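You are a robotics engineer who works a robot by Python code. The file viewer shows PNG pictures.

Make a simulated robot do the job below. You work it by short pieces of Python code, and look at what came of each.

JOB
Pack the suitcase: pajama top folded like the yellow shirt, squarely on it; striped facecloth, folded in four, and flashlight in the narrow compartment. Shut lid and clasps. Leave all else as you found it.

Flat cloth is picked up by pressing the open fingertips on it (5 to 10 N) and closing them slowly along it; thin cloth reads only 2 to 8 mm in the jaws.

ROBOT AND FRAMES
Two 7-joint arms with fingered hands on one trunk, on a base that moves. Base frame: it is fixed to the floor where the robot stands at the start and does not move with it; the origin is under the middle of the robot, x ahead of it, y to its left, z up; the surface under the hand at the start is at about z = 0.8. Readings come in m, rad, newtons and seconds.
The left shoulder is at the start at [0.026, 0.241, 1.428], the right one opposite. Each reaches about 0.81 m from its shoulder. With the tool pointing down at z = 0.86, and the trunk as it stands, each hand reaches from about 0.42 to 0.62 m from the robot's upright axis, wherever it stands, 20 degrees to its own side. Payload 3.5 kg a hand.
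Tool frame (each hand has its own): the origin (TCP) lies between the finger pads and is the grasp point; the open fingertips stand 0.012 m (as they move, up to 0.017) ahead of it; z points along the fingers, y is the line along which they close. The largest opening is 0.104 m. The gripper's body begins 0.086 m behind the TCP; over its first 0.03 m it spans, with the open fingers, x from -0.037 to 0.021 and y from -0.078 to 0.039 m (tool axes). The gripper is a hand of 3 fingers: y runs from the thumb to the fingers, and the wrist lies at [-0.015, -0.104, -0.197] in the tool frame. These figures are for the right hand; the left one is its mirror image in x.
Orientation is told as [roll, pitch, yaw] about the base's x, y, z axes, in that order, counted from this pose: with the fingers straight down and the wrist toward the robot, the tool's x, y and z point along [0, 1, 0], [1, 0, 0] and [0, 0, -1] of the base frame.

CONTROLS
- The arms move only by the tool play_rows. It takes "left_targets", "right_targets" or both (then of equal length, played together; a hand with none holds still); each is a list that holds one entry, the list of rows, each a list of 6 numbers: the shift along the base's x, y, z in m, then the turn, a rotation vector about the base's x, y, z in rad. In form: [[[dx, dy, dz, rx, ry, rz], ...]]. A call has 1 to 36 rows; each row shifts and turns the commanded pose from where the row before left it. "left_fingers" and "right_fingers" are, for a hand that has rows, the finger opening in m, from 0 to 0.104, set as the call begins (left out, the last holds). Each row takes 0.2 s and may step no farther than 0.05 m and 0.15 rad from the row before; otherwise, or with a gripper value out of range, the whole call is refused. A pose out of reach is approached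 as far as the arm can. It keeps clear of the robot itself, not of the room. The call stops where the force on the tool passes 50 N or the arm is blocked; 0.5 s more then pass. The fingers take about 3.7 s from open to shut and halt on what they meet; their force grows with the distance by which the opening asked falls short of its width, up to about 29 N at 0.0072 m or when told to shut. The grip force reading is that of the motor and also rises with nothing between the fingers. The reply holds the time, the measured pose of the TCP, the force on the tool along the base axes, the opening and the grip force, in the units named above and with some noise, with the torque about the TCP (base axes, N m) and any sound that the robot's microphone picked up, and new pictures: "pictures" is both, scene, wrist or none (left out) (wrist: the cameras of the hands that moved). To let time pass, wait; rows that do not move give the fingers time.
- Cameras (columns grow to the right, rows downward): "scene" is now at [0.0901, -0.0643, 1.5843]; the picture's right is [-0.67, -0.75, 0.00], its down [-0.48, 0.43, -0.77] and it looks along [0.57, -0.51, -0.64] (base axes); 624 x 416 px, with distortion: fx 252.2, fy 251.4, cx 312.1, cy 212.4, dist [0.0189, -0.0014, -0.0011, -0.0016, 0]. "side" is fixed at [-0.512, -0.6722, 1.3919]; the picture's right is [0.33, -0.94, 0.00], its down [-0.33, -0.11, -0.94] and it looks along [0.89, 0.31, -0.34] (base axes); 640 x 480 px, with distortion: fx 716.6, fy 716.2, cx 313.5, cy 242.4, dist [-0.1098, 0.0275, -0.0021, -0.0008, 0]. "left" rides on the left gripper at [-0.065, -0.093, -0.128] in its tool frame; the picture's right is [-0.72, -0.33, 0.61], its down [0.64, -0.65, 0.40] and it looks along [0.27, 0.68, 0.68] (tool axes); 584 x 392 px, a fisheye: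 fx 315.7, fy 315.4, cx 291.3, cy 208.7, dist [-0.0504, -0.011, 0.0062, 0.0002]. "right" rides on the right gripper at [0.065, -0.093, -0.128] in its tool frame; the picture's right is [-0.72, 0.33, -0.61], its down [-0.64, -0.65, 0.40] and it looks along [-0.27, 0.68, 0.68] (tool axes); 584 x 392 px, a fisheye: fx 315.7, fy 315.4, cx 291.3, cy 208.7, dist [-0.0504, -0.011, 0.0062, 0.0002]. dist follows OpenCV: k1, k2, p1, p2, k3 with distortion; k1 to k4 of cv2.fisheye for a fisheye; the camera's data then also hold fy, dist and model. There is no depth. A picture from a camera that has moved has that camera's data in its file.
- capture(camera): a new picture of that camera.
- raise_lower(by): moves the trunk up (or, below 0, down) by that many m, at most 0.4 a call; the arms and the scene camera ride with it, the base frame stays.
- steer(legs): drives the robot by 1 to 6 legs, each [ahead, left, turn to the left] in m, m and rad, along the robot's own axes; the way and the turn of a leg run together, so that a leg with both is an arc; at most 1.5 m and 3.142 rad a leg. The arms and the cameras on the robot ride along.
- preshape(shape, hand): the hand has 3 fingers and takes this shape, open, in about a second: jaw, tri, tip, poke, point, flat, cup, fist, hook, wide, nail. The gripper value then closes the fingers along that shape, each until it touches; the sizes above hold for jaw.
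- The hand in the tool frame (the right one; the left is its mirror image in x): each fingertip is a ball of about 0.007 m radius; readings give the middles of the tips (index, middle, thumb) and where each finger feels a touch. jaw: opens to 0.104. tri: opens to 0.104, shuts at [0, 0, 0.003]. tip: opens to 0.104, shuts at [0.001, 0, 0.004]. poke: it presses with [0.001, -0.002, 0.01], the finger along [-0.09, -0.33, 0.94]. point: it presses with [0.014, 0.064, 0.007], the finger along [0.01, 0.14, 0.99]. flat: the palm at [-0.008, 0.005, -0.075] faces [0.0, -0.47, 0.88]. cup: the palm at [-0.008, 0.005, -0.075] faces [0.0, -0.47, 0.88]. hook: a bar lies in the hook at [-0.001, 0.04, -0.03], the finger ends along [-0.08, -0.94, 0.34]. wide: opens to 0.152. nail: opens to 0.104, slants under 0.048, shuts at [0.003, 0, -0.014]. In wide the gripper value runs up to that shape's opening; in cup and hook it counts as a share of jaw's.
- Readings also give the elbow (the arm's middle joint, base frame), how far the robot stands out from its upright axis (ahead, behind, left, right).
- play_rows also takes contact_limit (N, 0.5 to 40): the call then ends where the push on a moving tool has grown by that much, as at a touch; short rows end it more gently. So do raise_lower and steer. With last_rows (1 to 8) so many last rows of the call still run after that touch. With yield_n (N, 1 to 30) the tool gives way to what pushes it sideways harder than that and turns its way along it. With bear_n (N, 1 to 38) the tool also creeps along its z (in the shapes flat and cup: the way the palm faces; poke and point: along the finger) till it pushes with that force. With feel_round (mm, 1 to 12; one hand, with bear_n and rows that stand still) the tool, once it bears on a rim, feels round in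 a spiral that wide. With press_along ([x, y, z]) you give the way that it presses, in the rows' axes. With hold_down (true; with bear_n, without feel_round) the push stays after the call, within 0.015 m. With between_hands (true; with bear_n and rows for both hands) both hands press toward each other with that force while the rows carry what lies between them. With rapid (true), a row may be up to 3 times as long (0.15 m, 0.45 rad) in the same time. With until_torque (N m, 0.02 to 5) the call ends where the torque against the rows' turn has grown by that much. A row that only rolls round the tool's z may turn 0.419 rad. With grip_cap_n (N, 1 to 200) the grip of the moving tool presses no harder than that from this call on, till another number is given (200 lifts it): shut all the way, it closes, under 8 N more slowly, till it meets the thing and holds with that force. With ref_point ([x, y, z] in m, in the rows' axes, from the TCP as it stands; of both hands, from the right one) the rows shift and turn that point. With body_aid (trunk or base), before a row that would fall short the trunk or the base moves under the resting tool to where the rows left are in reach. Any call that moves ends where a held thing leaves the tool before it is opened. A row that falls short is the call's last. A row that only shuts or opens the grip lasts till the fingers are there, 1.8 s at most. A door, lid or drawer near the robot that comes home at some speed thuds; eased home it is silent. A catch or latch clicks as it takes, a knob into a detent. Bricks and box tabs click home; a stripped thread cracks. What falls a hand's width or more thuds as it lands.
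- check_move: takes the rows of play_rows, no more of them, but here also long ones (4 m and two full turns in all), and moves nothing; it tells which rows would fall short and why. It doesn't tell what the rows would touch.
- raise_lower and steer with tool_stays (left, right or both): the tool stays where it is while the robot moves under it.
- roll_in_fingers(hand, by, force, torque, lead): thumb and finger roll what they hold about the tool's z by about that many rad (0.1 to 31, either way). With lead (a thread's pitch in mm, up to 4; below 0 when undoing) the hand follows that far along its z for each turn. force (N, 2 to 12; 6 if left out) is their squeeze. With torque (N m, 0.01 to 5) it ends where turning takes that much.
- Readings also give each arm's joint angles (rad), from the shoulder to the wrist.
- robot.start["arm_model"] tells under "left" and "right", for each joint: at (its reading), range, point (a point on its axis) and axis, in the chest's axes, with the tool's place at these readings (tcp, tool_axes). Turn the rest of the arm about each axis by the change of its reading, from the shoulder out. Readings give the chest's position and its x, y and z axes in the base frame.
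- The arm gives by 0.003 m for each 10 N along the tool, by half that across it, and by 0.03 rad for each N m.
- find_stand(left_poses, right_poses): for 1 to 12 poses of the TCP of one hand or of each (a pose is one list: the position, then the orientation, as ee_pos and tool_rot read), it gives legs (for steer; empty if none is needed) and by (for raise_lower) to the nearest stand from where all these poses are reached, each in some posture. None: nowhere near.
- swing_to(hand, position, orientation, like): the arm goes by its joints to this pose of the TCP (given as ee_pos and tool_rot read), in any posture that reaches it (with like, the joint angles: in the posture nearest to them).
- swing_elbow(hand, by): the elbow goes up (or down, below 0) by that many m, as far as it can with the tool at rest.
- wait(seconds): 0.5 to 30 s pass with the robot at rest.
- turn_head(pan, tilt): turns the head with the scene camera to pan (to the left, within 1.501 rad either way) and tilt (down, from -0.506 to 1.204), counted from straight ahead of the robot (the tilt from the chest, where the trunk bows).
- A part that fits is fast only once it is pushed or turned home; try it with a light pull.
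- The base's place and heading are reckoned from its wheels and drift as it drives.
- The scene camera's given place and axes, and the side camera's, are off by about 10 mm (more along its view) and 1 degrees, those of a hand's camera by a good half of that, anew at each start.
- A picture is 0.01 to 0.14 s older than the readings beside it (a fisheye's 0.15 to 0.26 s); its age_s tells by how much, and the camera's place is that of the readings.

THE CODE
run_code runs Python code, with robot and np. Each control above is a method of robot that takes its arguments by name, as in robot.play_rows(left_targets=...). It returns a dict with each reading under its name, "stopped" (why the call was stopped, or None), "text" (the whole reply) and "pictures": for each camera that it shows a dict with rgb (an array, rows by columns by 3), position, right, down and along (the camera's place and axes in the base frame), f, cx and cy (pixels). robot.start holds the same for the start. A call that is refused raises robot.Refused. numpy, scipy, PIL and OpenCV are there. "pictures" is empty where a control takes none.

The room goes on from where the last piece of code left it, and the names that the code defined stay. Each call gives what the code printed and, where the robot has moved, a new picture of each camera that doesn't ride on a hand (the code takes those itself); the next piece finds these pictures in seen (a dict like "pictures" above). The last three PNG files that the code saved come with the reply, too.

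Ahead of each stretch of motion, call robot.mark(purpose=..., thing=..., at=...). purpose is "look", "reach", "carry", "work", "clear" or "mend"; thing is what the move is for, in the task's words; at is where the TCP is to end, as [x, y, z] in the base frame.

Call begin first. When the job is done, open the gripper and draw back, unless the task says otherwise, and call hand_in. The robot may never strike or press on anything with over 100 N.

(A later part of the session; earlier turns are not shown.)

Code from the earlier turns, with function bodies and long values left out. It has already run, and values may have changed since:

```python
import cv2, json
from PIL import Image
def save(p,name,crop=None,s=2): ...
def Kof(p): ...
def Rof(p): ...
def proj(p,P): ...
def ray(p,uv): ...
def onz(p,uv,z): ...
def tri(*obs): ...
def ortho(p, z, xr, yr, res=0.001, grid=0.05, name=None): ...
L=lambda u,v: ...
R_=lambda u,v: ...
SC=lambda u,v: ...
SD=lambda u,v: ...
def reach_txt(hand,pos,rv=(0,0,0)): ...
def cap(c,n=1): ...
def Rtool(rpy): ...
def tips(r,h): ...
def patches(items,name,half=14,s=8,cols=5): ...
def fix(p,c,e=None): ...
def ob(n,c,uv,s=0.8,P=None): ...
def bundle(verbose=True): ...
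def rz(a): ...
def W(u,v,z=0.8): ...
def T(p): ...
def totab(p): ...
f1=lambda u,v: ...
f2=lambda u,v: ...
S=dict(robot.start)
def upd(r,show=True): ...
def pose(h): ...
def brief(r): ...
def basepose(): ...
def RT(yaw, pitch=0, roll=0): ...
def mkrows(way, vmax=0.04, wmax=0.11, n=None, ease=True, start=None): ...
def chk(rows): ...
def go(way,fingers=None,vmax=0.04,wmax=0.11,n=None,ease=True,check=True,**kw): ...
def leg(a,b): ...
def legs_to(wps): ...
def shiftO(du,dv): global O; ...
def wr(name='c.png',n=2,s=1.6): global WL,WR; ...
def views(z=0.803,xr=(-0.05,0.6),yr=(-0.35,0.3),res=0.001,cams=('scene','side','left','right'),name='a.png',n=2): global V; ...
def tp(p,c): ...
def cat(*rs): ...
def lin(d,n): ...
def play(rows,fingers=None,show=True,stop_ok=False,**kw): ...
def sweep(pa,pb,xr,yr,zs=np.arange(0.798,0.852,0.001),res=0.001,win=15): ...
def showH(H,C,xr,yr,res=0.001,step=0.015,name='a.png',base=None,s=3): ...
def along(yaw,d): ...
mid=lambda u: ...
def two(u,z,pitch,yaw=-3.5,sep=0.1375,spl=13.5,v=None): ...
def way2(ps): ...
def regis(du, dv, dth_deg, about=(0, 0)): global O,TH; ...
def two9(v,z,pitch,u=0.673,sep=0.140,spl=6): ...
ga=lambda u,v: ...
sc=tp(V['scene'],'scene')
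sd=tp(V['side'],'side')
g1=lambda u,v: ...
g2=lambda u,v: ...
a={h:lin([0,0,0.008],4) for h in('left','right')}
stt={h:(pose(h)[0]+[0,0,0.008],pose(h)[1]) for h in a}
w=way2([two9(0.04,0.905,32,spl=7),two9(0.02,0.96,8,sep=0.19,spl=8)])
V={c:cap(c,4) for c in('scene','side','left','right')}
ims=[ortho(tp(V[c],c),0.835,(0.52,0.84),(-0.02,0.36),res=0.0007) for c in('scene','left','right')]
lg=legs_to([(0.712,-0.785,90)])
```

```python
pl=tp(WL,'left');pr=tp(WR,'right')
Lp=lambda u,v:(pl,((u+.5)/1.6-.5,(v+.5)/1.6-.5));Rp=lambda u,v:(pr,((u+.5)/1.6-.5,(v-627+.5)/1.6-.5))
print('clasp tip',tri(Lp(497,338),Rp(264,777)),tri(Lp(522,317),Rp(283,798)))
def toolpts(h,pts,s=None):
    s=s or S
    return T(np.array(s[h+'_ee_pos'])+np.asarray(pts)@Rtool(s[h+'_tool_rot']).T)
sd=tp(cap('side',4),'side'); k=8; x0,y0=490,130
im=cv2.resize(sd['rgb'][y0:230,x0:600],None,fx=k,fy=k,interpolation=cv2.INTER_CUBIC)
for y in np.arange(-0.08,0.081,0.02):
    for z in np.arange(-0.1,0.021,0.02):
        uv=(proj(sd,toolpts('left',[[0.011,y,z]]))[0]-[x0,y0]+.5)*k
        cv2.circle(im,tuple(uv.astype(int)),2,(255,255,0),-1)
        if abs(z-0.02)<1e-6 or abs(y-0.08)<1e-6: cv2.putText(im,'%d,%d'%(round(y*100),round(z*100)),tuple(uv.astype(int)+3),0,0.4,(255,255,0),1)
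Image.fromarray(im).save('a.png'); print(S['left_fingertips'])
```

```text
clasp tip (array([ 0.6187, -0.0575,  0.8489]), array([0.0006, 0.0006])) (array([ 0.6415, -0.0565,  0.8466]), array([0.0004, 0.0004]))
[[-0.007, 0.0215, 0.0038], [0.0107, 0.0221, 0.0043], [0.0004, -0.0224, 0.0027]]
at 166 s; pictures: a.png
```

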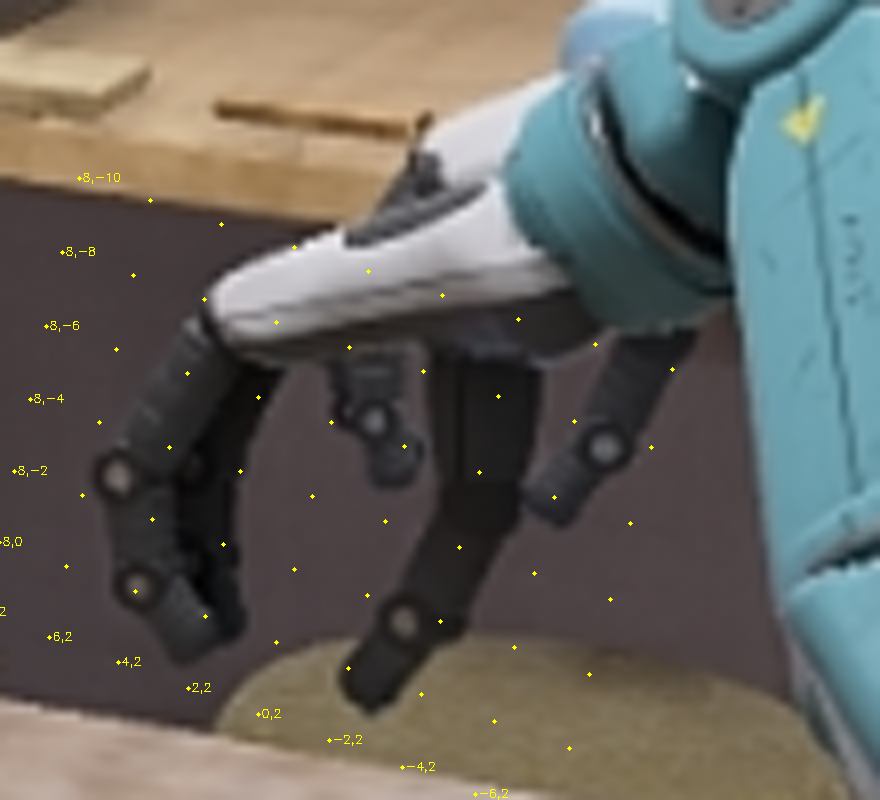

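```python
RL=RT(128);RR=RT(98)
way={'left':[(W(0.616,-0.125,0.89),RT(115)),(W(0.615,-0.104,0.85),RL),(W(0.614,-0.099,0.819),RL)],
     'right':[(W(0.812,-0.125,0.89),RR),(W(0.814,-0.104,0.85),RR),(W(0.814,-0.101,0.819),RR)]}
r=go(way,vmax=0.025)
wr('b.png')
Z=np.zeros((5,6)); r=play({'left':Z,'right':Z},bear_n=7)
for h in('left','right'): print(T(tips(r,h)).round(4))
wr('a.png')
```

```text
t 169.4 stopped: None
  left T [ 0.6151 -0.0987  0.8187] rpy [0.000e+00 1.000e-01 1.279e+02] F [-0.3, 0.2, 0.5] w 0.0308 g 0.0 elb [ 0.52 -0.43  1.05]
  right T [ 0.8139 -0.1003  0.8187] rpy [ 0.1 -0.1 98.1] F [0.6, 0.1, 0.1] w 0.0299 g 0.0 elb [ 0.98 -0.44  1.  ]
   left joints allow a turn about the tool's z of [1.571, -0.175]
   right joints allow a turn about the tool's z of [0.873, -0.873]
t 171.0 stopped: None
  left T [ 0.614  -0.0983  0.8143] rpy [-1.000e-01 -1.000e-01  1.279e+02] F [-0.2, 0.4, 7.7] w 0.0281 g 0.0 elb [ 0.52 -0.43  1.05]
  right T [ 0.8131 -0.1002  0.8146] rpy [ 0.2 -0.5 98.1] F [0.8, 1.0, 5.9] w 0.0324 g 0.9 elb [ 0.98 -0.45  1.  ]
   left_mean force [-0.33, 0.14, 4.82]
   right_mean force [0.83, 0.32, 4.23]
   left joints allow a turn about the tool's z of [1.571, 0.0]
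   right joints allow a turn about the tool's z of [0.873, -0.873]
[[ 0.6063 -0.077   0.8106]
 [ 0.592  -0.0874  0.81  ]
 [ 0.6285 -0.1161  0.81  ]]
[[ 0.8044 -0.0796  0.812 ]
 [ 0.8203 -0.0771  0.8112]
 [ 0.8173 -0.1227  0.8111]]
at 171 s; pictures: scene, side, b.png, a.png
```

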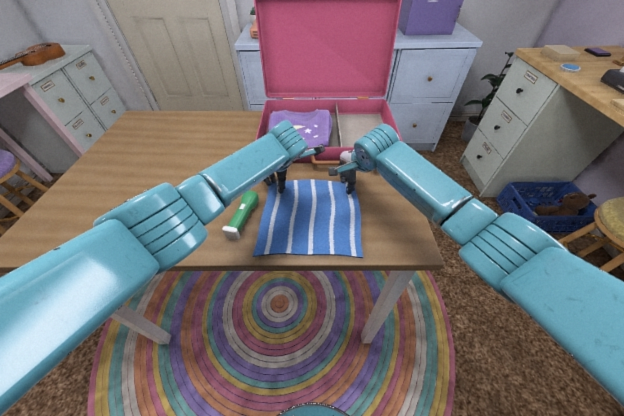

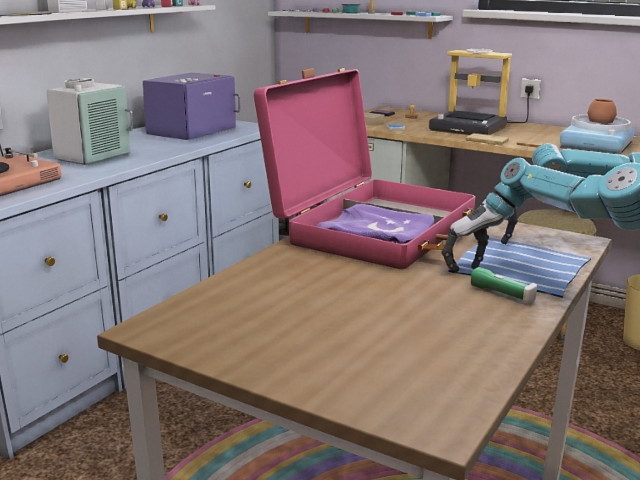

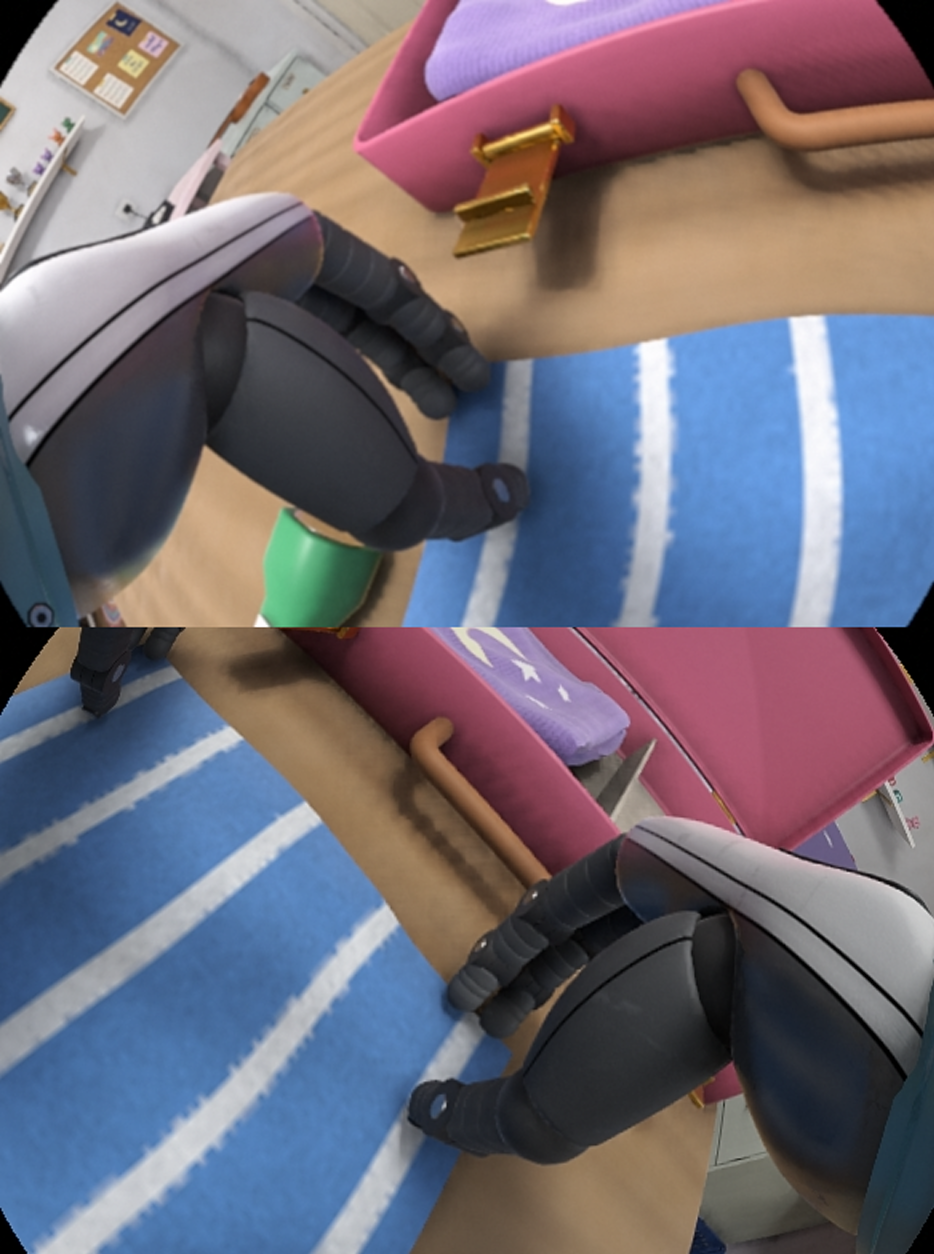

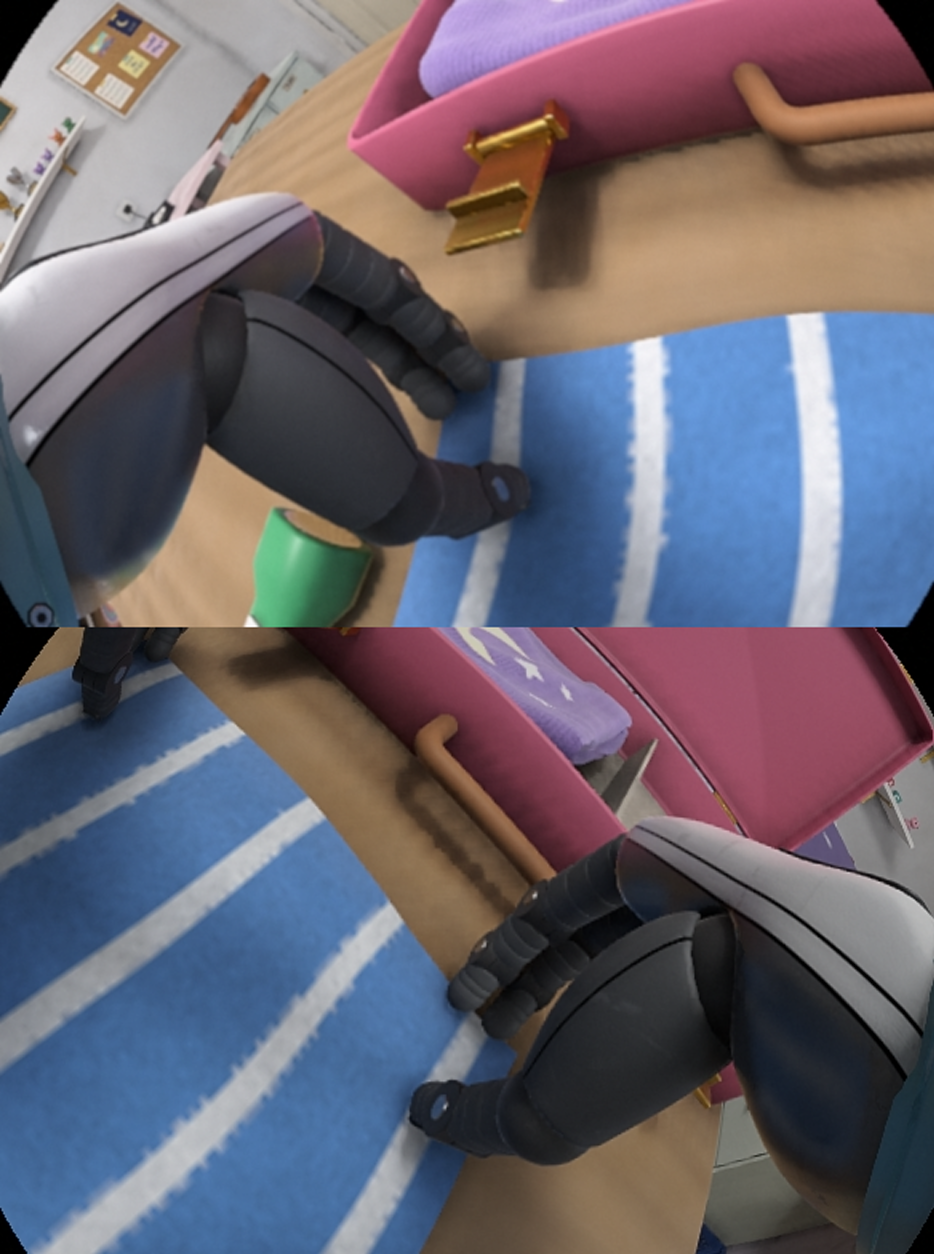

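```python
Z=np.zeros((7,6)); r=play({'left':Z,'right':Z},{'left':0,'right':0},bear_n=7)
print(r['left_fingertips'],r['right_fingertips'])
wr('a.png')
views(z=0.804,xr=(0.52,0.9),yr=(-0.38,0.0),res=0.0006,name='c.png',cams=('scene','right'),n=3)
```

```text
t 174.1 stopped: None
  left T [ 0.6139 -0.0978  0.8129] rpy [-1.000e-01 -2.000e-01  1.279e+02] F [-1.7, 0.6, 7.0] w 0.0 g 28.9 elb [ 0.52 -0.43  1.05]
  right T [ 0.8129 -0.0997  0.8146] rpy [ 0.2 -0.6 98.1] F [1.1, 1.3, 6.9] w 0.006 g 29.4 elb [ 0.98 -0.45  1.  ]
   left_mean force [-0.88, 0.2, 5.91]
   right_mean force [0.2, 1.27, 7.28]
   left joints allow a turn about the tool's z of [1.571, 0.0]
   right joints allow a turn about the tool's z of [0.873, -0.698]
[[-0.006, -0.0005, 0.003], [0.0133, 0.0005, 0.0019], [0.0025, 0.0007, -0.0001]] [[0.0047, 0.0101, 0.0027], [-0.0098, 0.0072, 0.002], [0.0032, -0.0039, 0.0002]]
at 174 s; pictures: scene, side, a.png, c.png
```

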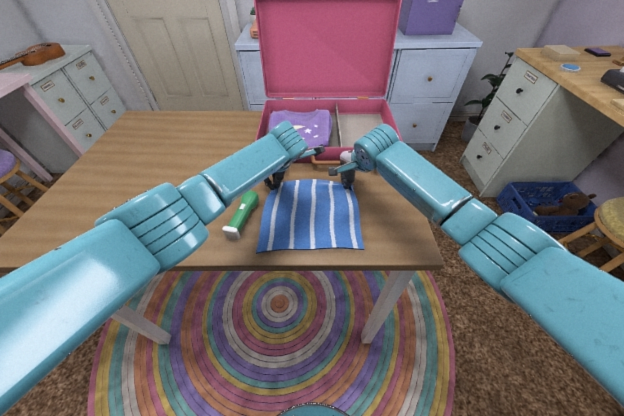

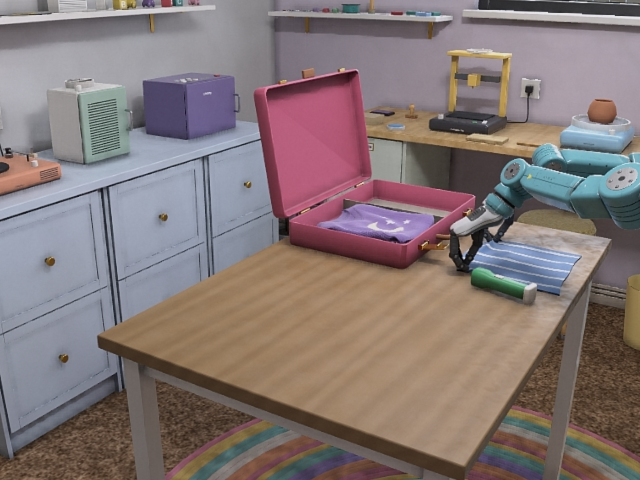

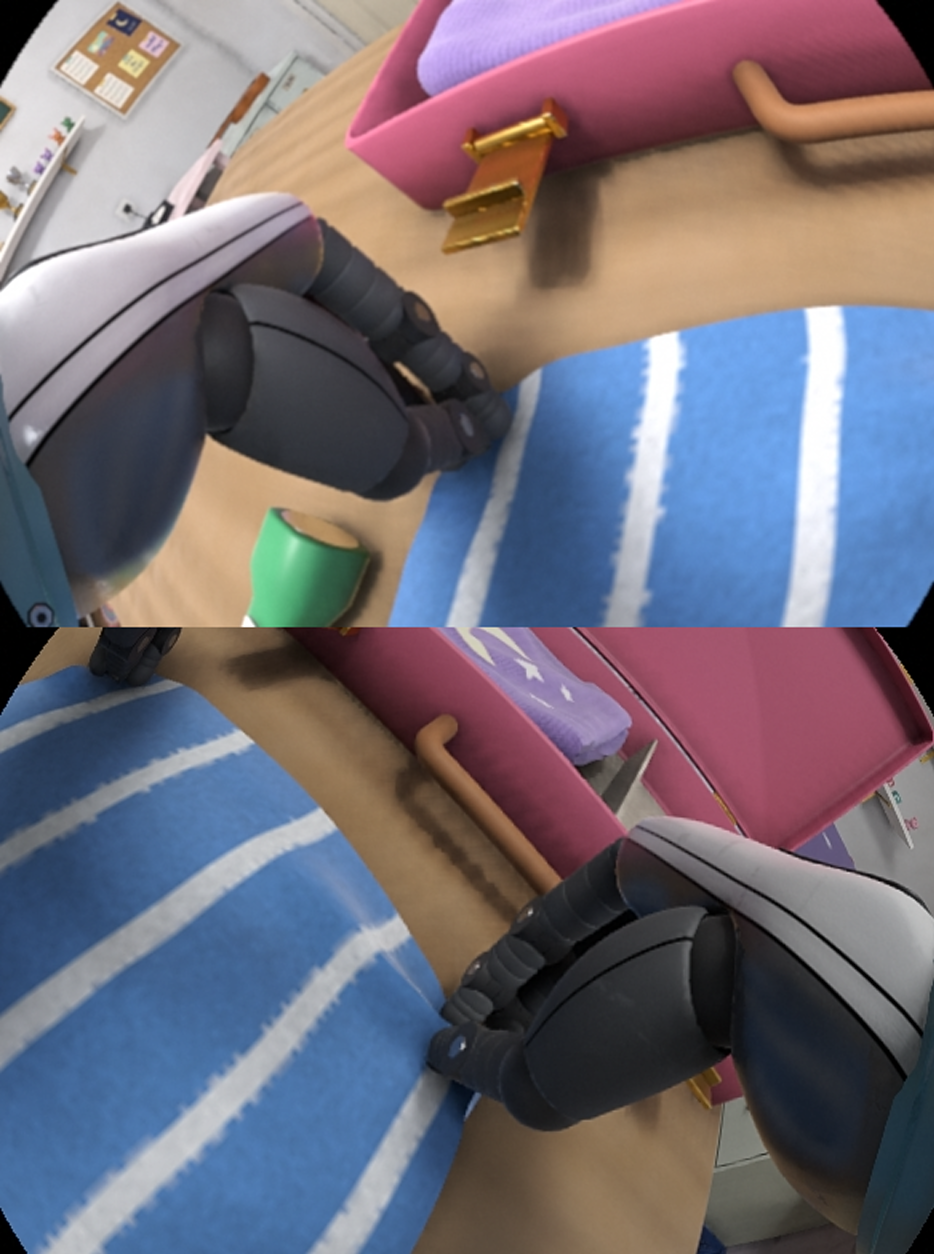

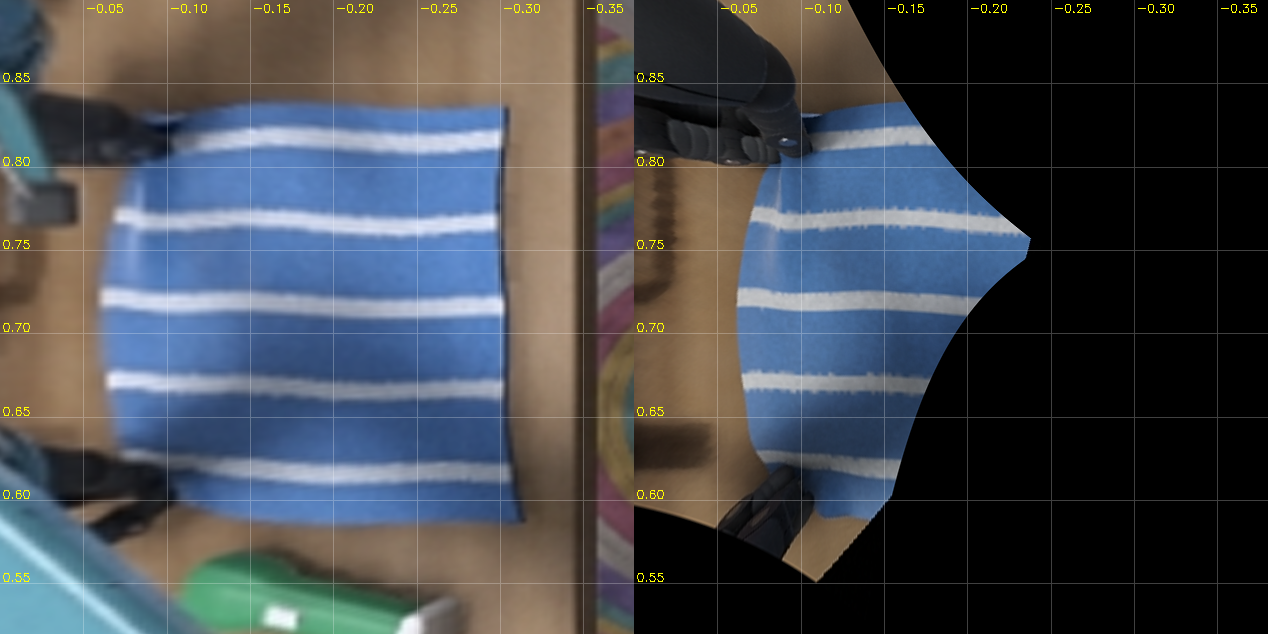

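```python
robot.mark(purpose='work',thing='striped facecloth',at=W(0.813,-0.255,0.828).tolist())
way={'left':[(W(0.614,-0.106,0.838),RT(126))],'right':[(W(0.813,-0.106,0.838),RT(98))]}
r=go(way,vmax=0.008,stop_ok=True)
print(r['left_fingertips'],r['right_fingertips'])
wr('a.png')
```

```text
t 175.8 stopped: None
  left T [ 0.6144 -0.1062  0.8339] rpy [  0.2   0.2 126. ] F [0.1, 0.3, -0.6] w 0.0 g 3.1 elb [ 0.49 -0.42  1.05]
  right T [ 0.8139 -0.1063  0.8329] rpy [-0.2  0.6 97.7] F [0.3, -0.1, -0.2] w 0.0039 g 28.9 elb [ 0.99 -0.44  1.01]
   left joints allow a turn about the tool's z of [1.571, -0.175]
   right joints allow a turn about the tool's z of [0.698, -0.873]
[[-0.0069, 0.0016, 0.0034], [0.0124, 0.0, 0.0034], [0.002, -0.0012, -0.0006]] [[0.0078, 0.0105, 0.0035], [-0.0103, 0.0017, 0.0001], [0.0046, -0.004, 0.0001]]
at 176 s; pictures: scene, side, a.png
```

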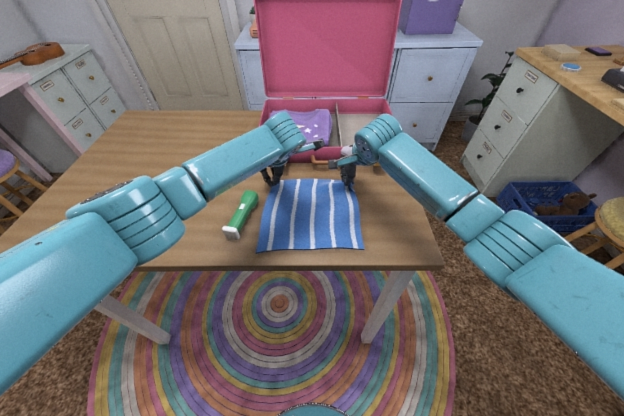

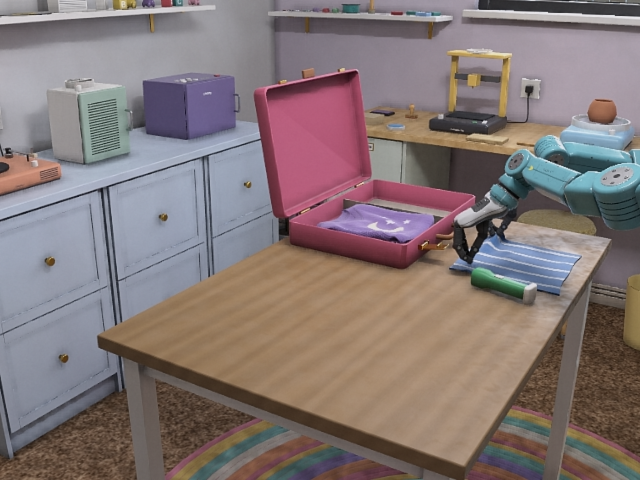

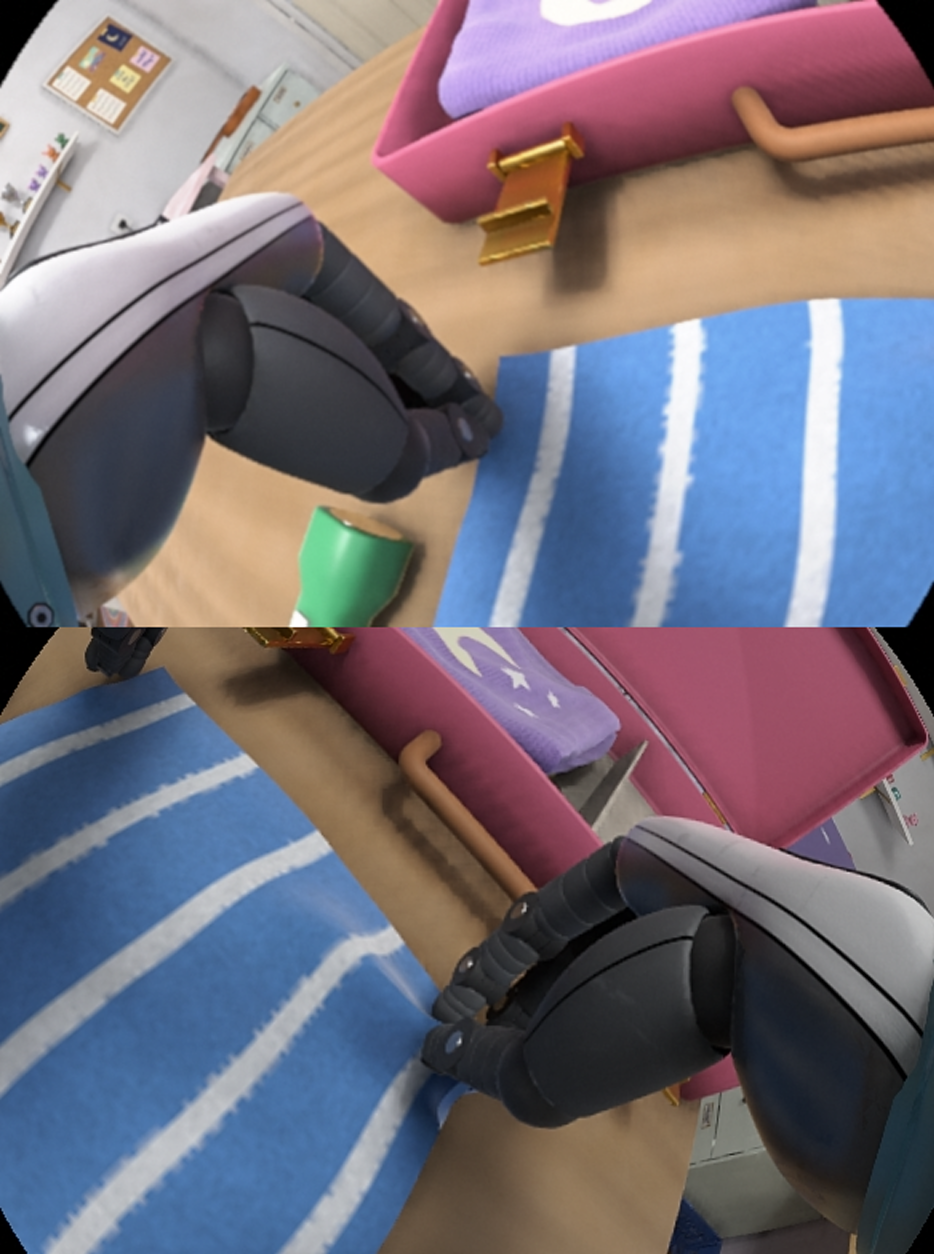

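```python
pl=tp(WL,'left');pr=tp(WR,'right')
c,e=tri(Lp(499,356),Rp(163,667));print(c,e)
robot.mark(purpose='mend',thing='striped facecloth',at=W(0.625,-0.11,0.814).tolist())
g=c[:2]+along(128,-0.054)[:2]+np.array([0.002,0.002]); print(g)
r=go({'left':[(W(*g,0.836),RL),(W(*g,0.826),RL)]},{'left':0.052},n=10)
r=go({'left':[(W(*g,0.818),RL)]},n=2,ease=False)
r=play({'left':np.zeros((4,6))},bear_n=8);print(T(tips(r,'left')).round(4))
wr('a.png')
```

```text
[ 0.5993 -0.0668  0.8053] [0.0006 0.0006]
[ 0.63454572 -0.10735258]
t 178.2 stopped: None
  left T [ 0.6343 -0.1075  0.8262] rpy [2.00e-01 1.00e-01 1.28e+02] F [0.1, 0.5, 0.1] w 0.0529 g 0.0 elb [ 0.52 -0.42  1.07]
  right T [ 0.8136 -0.1063  0.8326] rpy [-0.2  0.6 97.7] F [0.2, 0.1, -0.8] w 0.0009 g 29.2 elb [ 0.99 -0.44  1.  ]
   left joints allow a turn about the tool's z of [1.571, -0.175]
t 178.8 stopped: None
  left T [ 0.6346 -0.1075  0.8179] rpy [-1.00e-01 -2.00e-01  1.28e+02] F [-0.4, 0.4, 0.4] w 0.0529 g 0.0 elb [ 0.52 -0.42  1.06]
  right T [ 0.8137 -0.1063  0.8327] rpy [-0.2  0.6 97.7] F [0.1, -0.1, -0.6] w 0.0009 g 29.4 elb [ 0.99 -0.44  1.  ]
   left joints allow a turn about the tool's z of [1.571, -0.175]
t 180.2 stopped: None
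  left T [ 0.6347 -0.1065  0.8137] rpy [ -0.2  -0.4 128. ] F [-1.1, -1.1, 6.9] w 0.0522 g 0.2 elb [ 0.53 -0.42  1.06]
  right T [ 0.8136 -0.1069  0.8329] rpy [-0.2  0.6 97.7] F [0.0, 0.1, -0.7] w 0.0009 g 29.3 elb [ 0.99 -0.44  1.  ]
   left_mean force [-0.59, -0.05, 5.2]
   right_mean force [0.0, 0.06, -0.66]
   left joints allow a turn about the tool's z of [1.571, 0.0]
[[ 0.6191 -0.0773  0.811 ]
 [ 0.6061 -0.0872  0.8101]
 [ 0.6552 -0.1347  0.8118]]
at 180 s; pictures: scene, side, a.png
```

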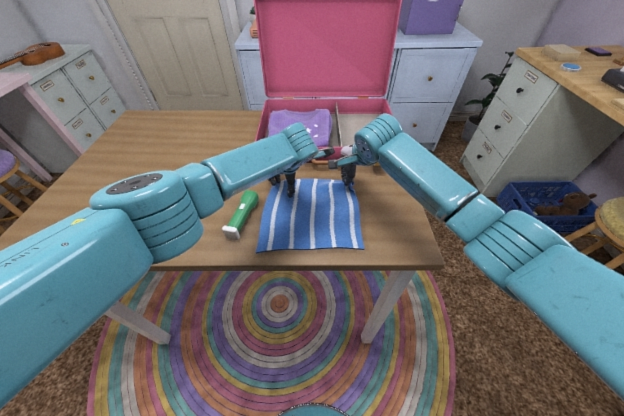

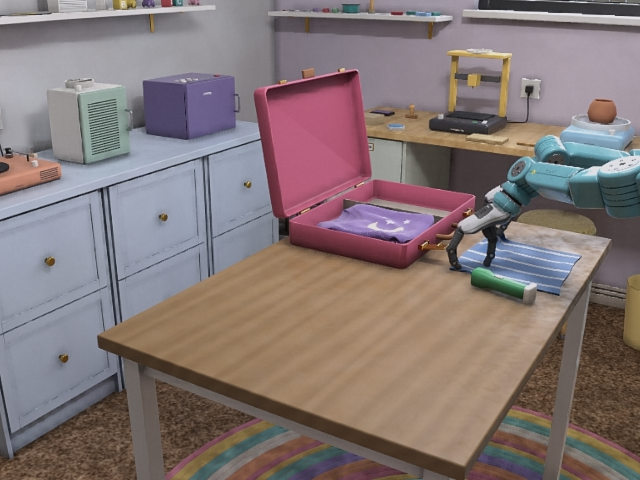

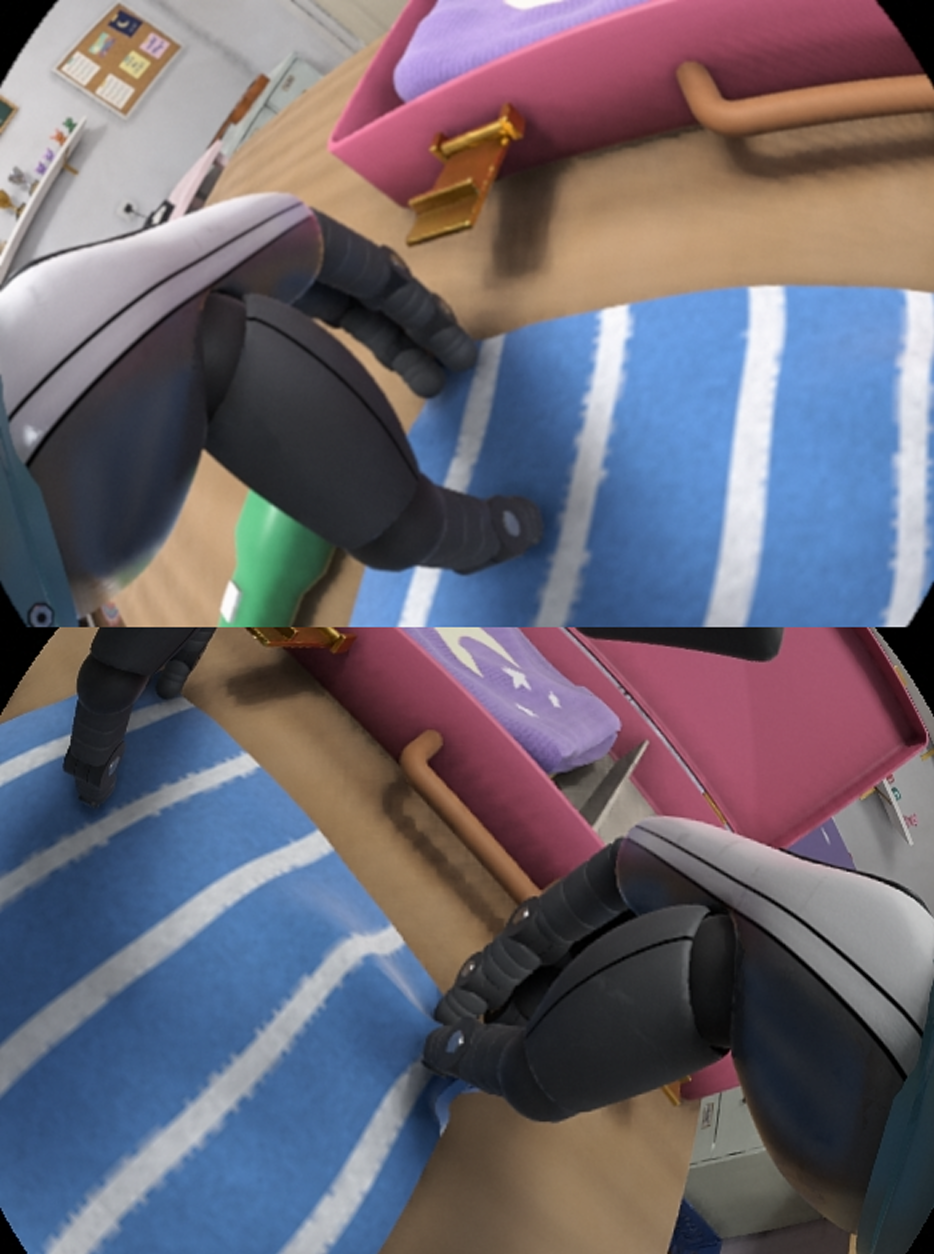

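```python
r=play({'left':lin([0.004,-0.012,0],11)},{'left':0},bear_n=8)
print(r['left_fingertips'],r['right_fingertips'])
wr('a.png')
views(z=0.804,xr=(0.52,0.9),yr=(-0.38,0.0),res=0.0006,name='c.png',cams=('scene','right'),n=3)
```

```text
t 182.9 stopped: None
  left T [ 0.6398 -0.118   0.8147] rpy [ -0.4  -0.3 128. ] F [0.1, -0.5, 7.6] w 0.0 g 29.0 elb [ 0.51 -0.42  1.06]
  right T [ 0.8137 -0.1071  0.8335] rpy [-0.2  0.5 97.7] F [0.1, -0.2, -0.3] w 0.0009 g 29.2 elb [ 0.99 -0.44  1.  ]
   left joints allow a turn about the tool's z of [1.745, -0.175]
[[-0.0057, 0.0007, 0.005], [0.0116, 0.0031, 0.0039], [-0.001, -0.0142, 0.0026]] [[0.0048, 0.0104, 0.0036], [-0.0103, 0.0017, 0.0001], [0.004, -0.0039, 0.0021]]
at 183 s; pictures: scene, side, a.png, c.png
```

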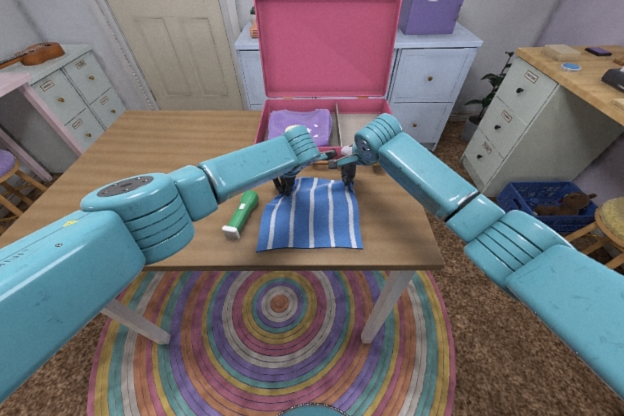

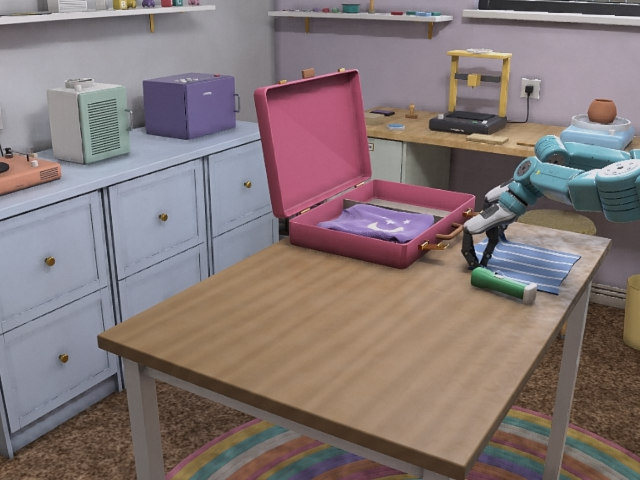

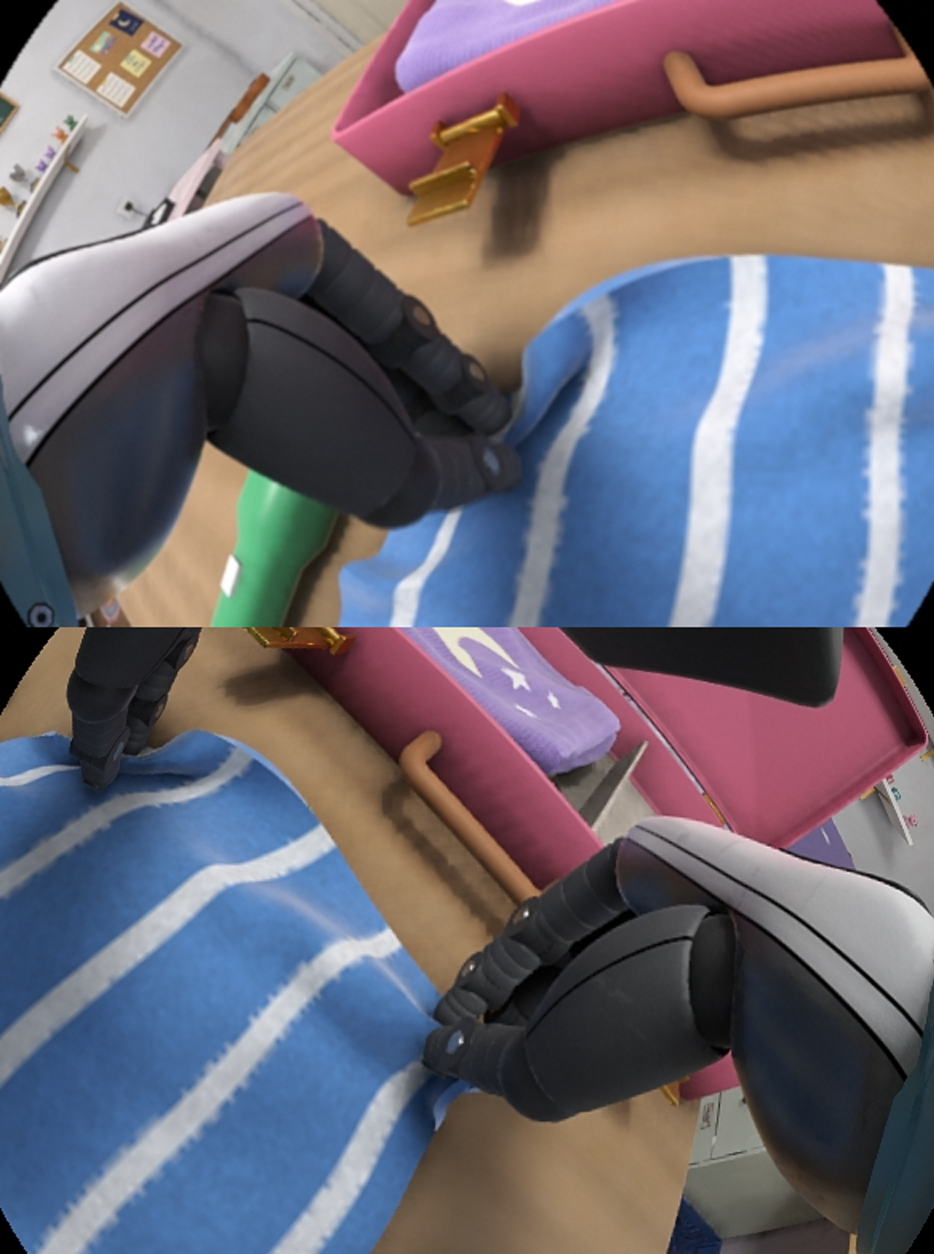

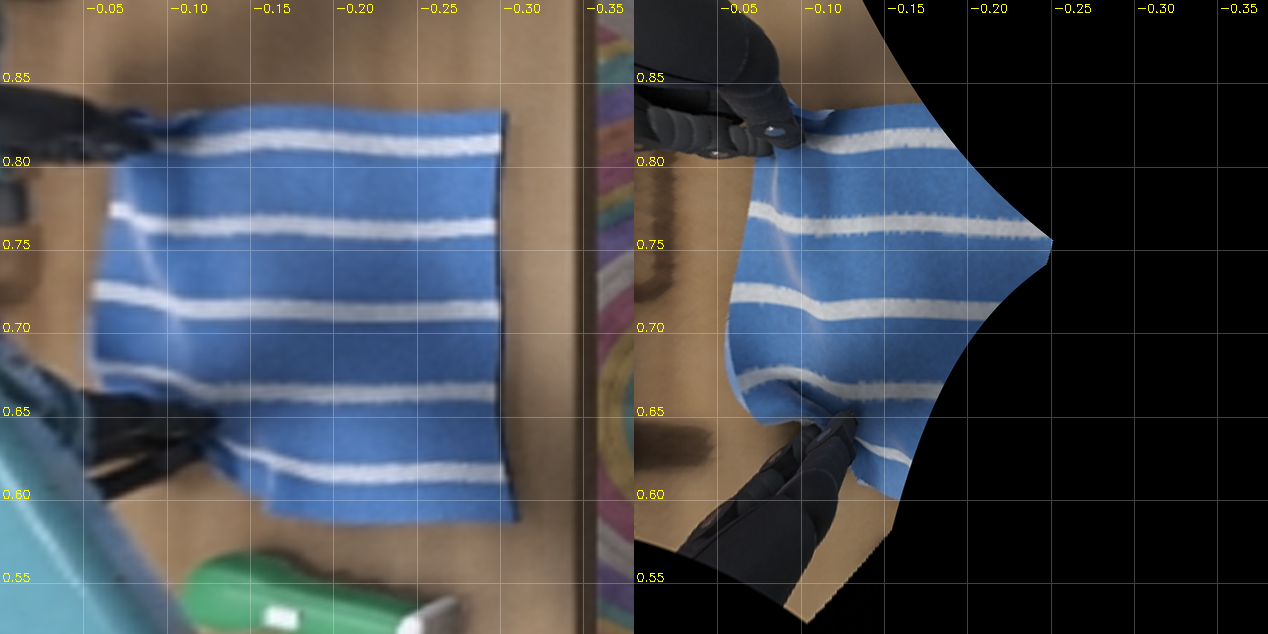

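```python
robot.mark(purpose='work',thing='striped facecloth',at=W(0.813,-0.249,0.828).tolist())
way={'left':[(W(0.640,-0.135,0.852),RT(118,4)),(W(0.640,-0.18,0.868),RT(95,14)),(W(0.640,-0.222,0.853),RT(74,27)),(W(0.640,-0.240,0.829),RT(64,35))],
     'right':[(W(0.813,-0.128,0.862),RT(98,4)),(W(0.813,-0.178,0.877),RT(96,14)),(W(0.813,-0.228,0.858),RT(94,27)),(W(0.813,-0.249,0.829),RT(93,35))]}
r=go(way,vmax=0.02,wmax=0.1)
wr('a.png')
views(z=0.808,xr=(0.52,0.9),yr=(-0.38,-0.1),res=0.0006,name='c.png',cams=('scene','side'),n=3)
```

```text
t 186.6 stopped: None
  left T [ 0.6392 -0.2411  0.8255] rpy [  0.1 -34.5  64. ] F [1.5, 0.2, 1.1] w 0.0 g 29.1 elb [ 0.29 -0.5   1.02]
  right T [ 0.813  -0.2487  0.8285] rpy [  0.1 -34.8  93.1] F [-0.9, -1.1, 0.3] w 0.0009 g 29.4 elb [ 1.08 -0.59  0.9 ]
   left joints allow a turn about the tool's z of [5.411, -2.443]
   right joints allow a turn about the tool's z of [1.396, -1.745]
at 187 s; pictures: scene, side, a.png, c.png
```

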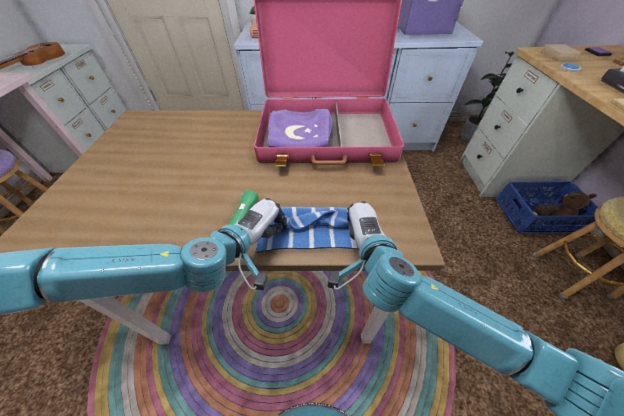

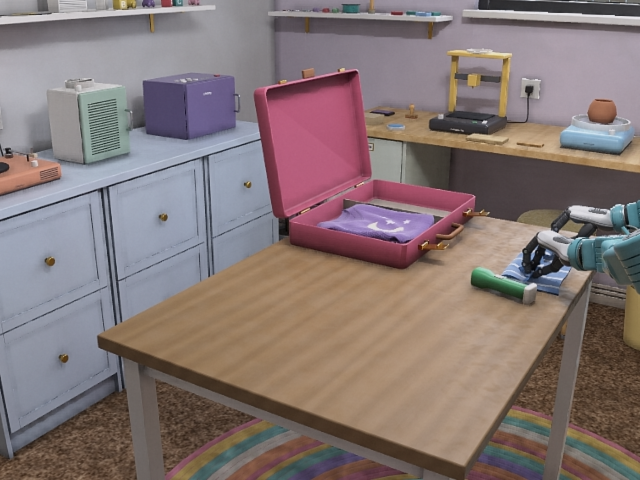

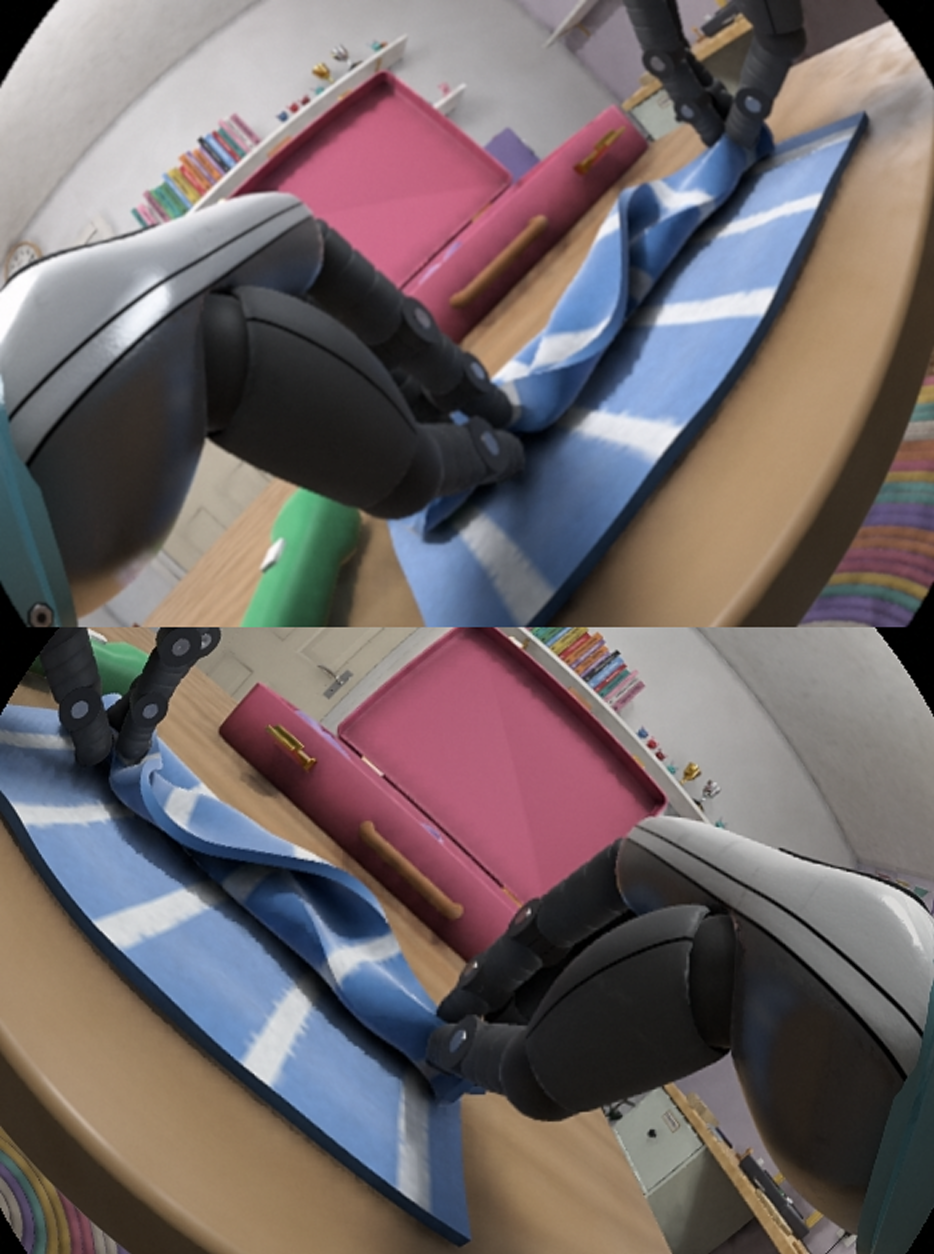

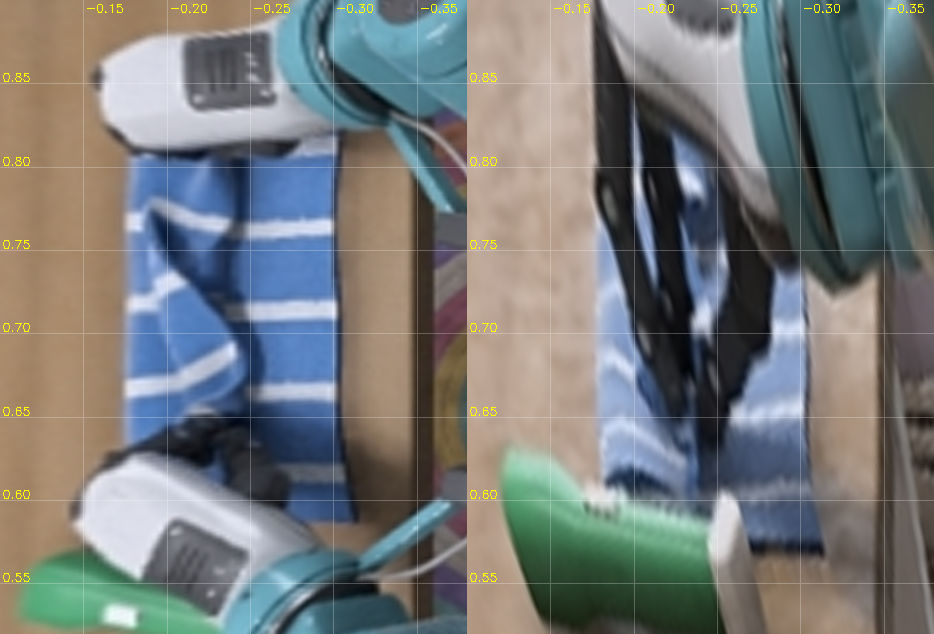

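```python
a={h:lin([0,0,0.005],4) for h in('left','right')}
stt={h:(pose(h)[0]+[0,0,0.005],pose(h)[1]) for h in a}
way={'left':[(W(0.637,-0.25,0.855),RT(68,20)),(W(0.635,-0.215,0.882),RT(78,0))],
     'right':[(W(0.813,-0.258,0.858),RT(95,20)),(W(0.803,-0.215,0.882),RT(98,0))]}
r=play(cat(a,mkrows(way,0.025,0.11,start=stt)),{'left':0.026,'right':0.026})
wr('a.png')
views(z=0.808,xr=(0.52,0.9),yr=(-0.38,-0.1),res=0.0008,name='c.png',n=3)
```

```text
t 189.5 stopped: None
  left T [ 0.6348 -0.215   0.8806] rpy [ 0.  -0.2 77.7] F [-0.3, -0.5, 0.0] w 0.026 g 0.1 elb [ 0.35 -0.43  1.12]
  right T [ 0.803  -0.2152  0.8824] rpy [-0.4  0.  98.2] F [0.0, -0.5, -0.3] w 0.0276 g 0.0 elb [ 1.03 -0.48  0.97]
   left joints allow a turn about the tool's z of [2.094, -2.094]
   right joints allow a turn about the tool's z of [0.873, -2.094]
at 190 s; pictures: scene, side, a.png, c.png
```

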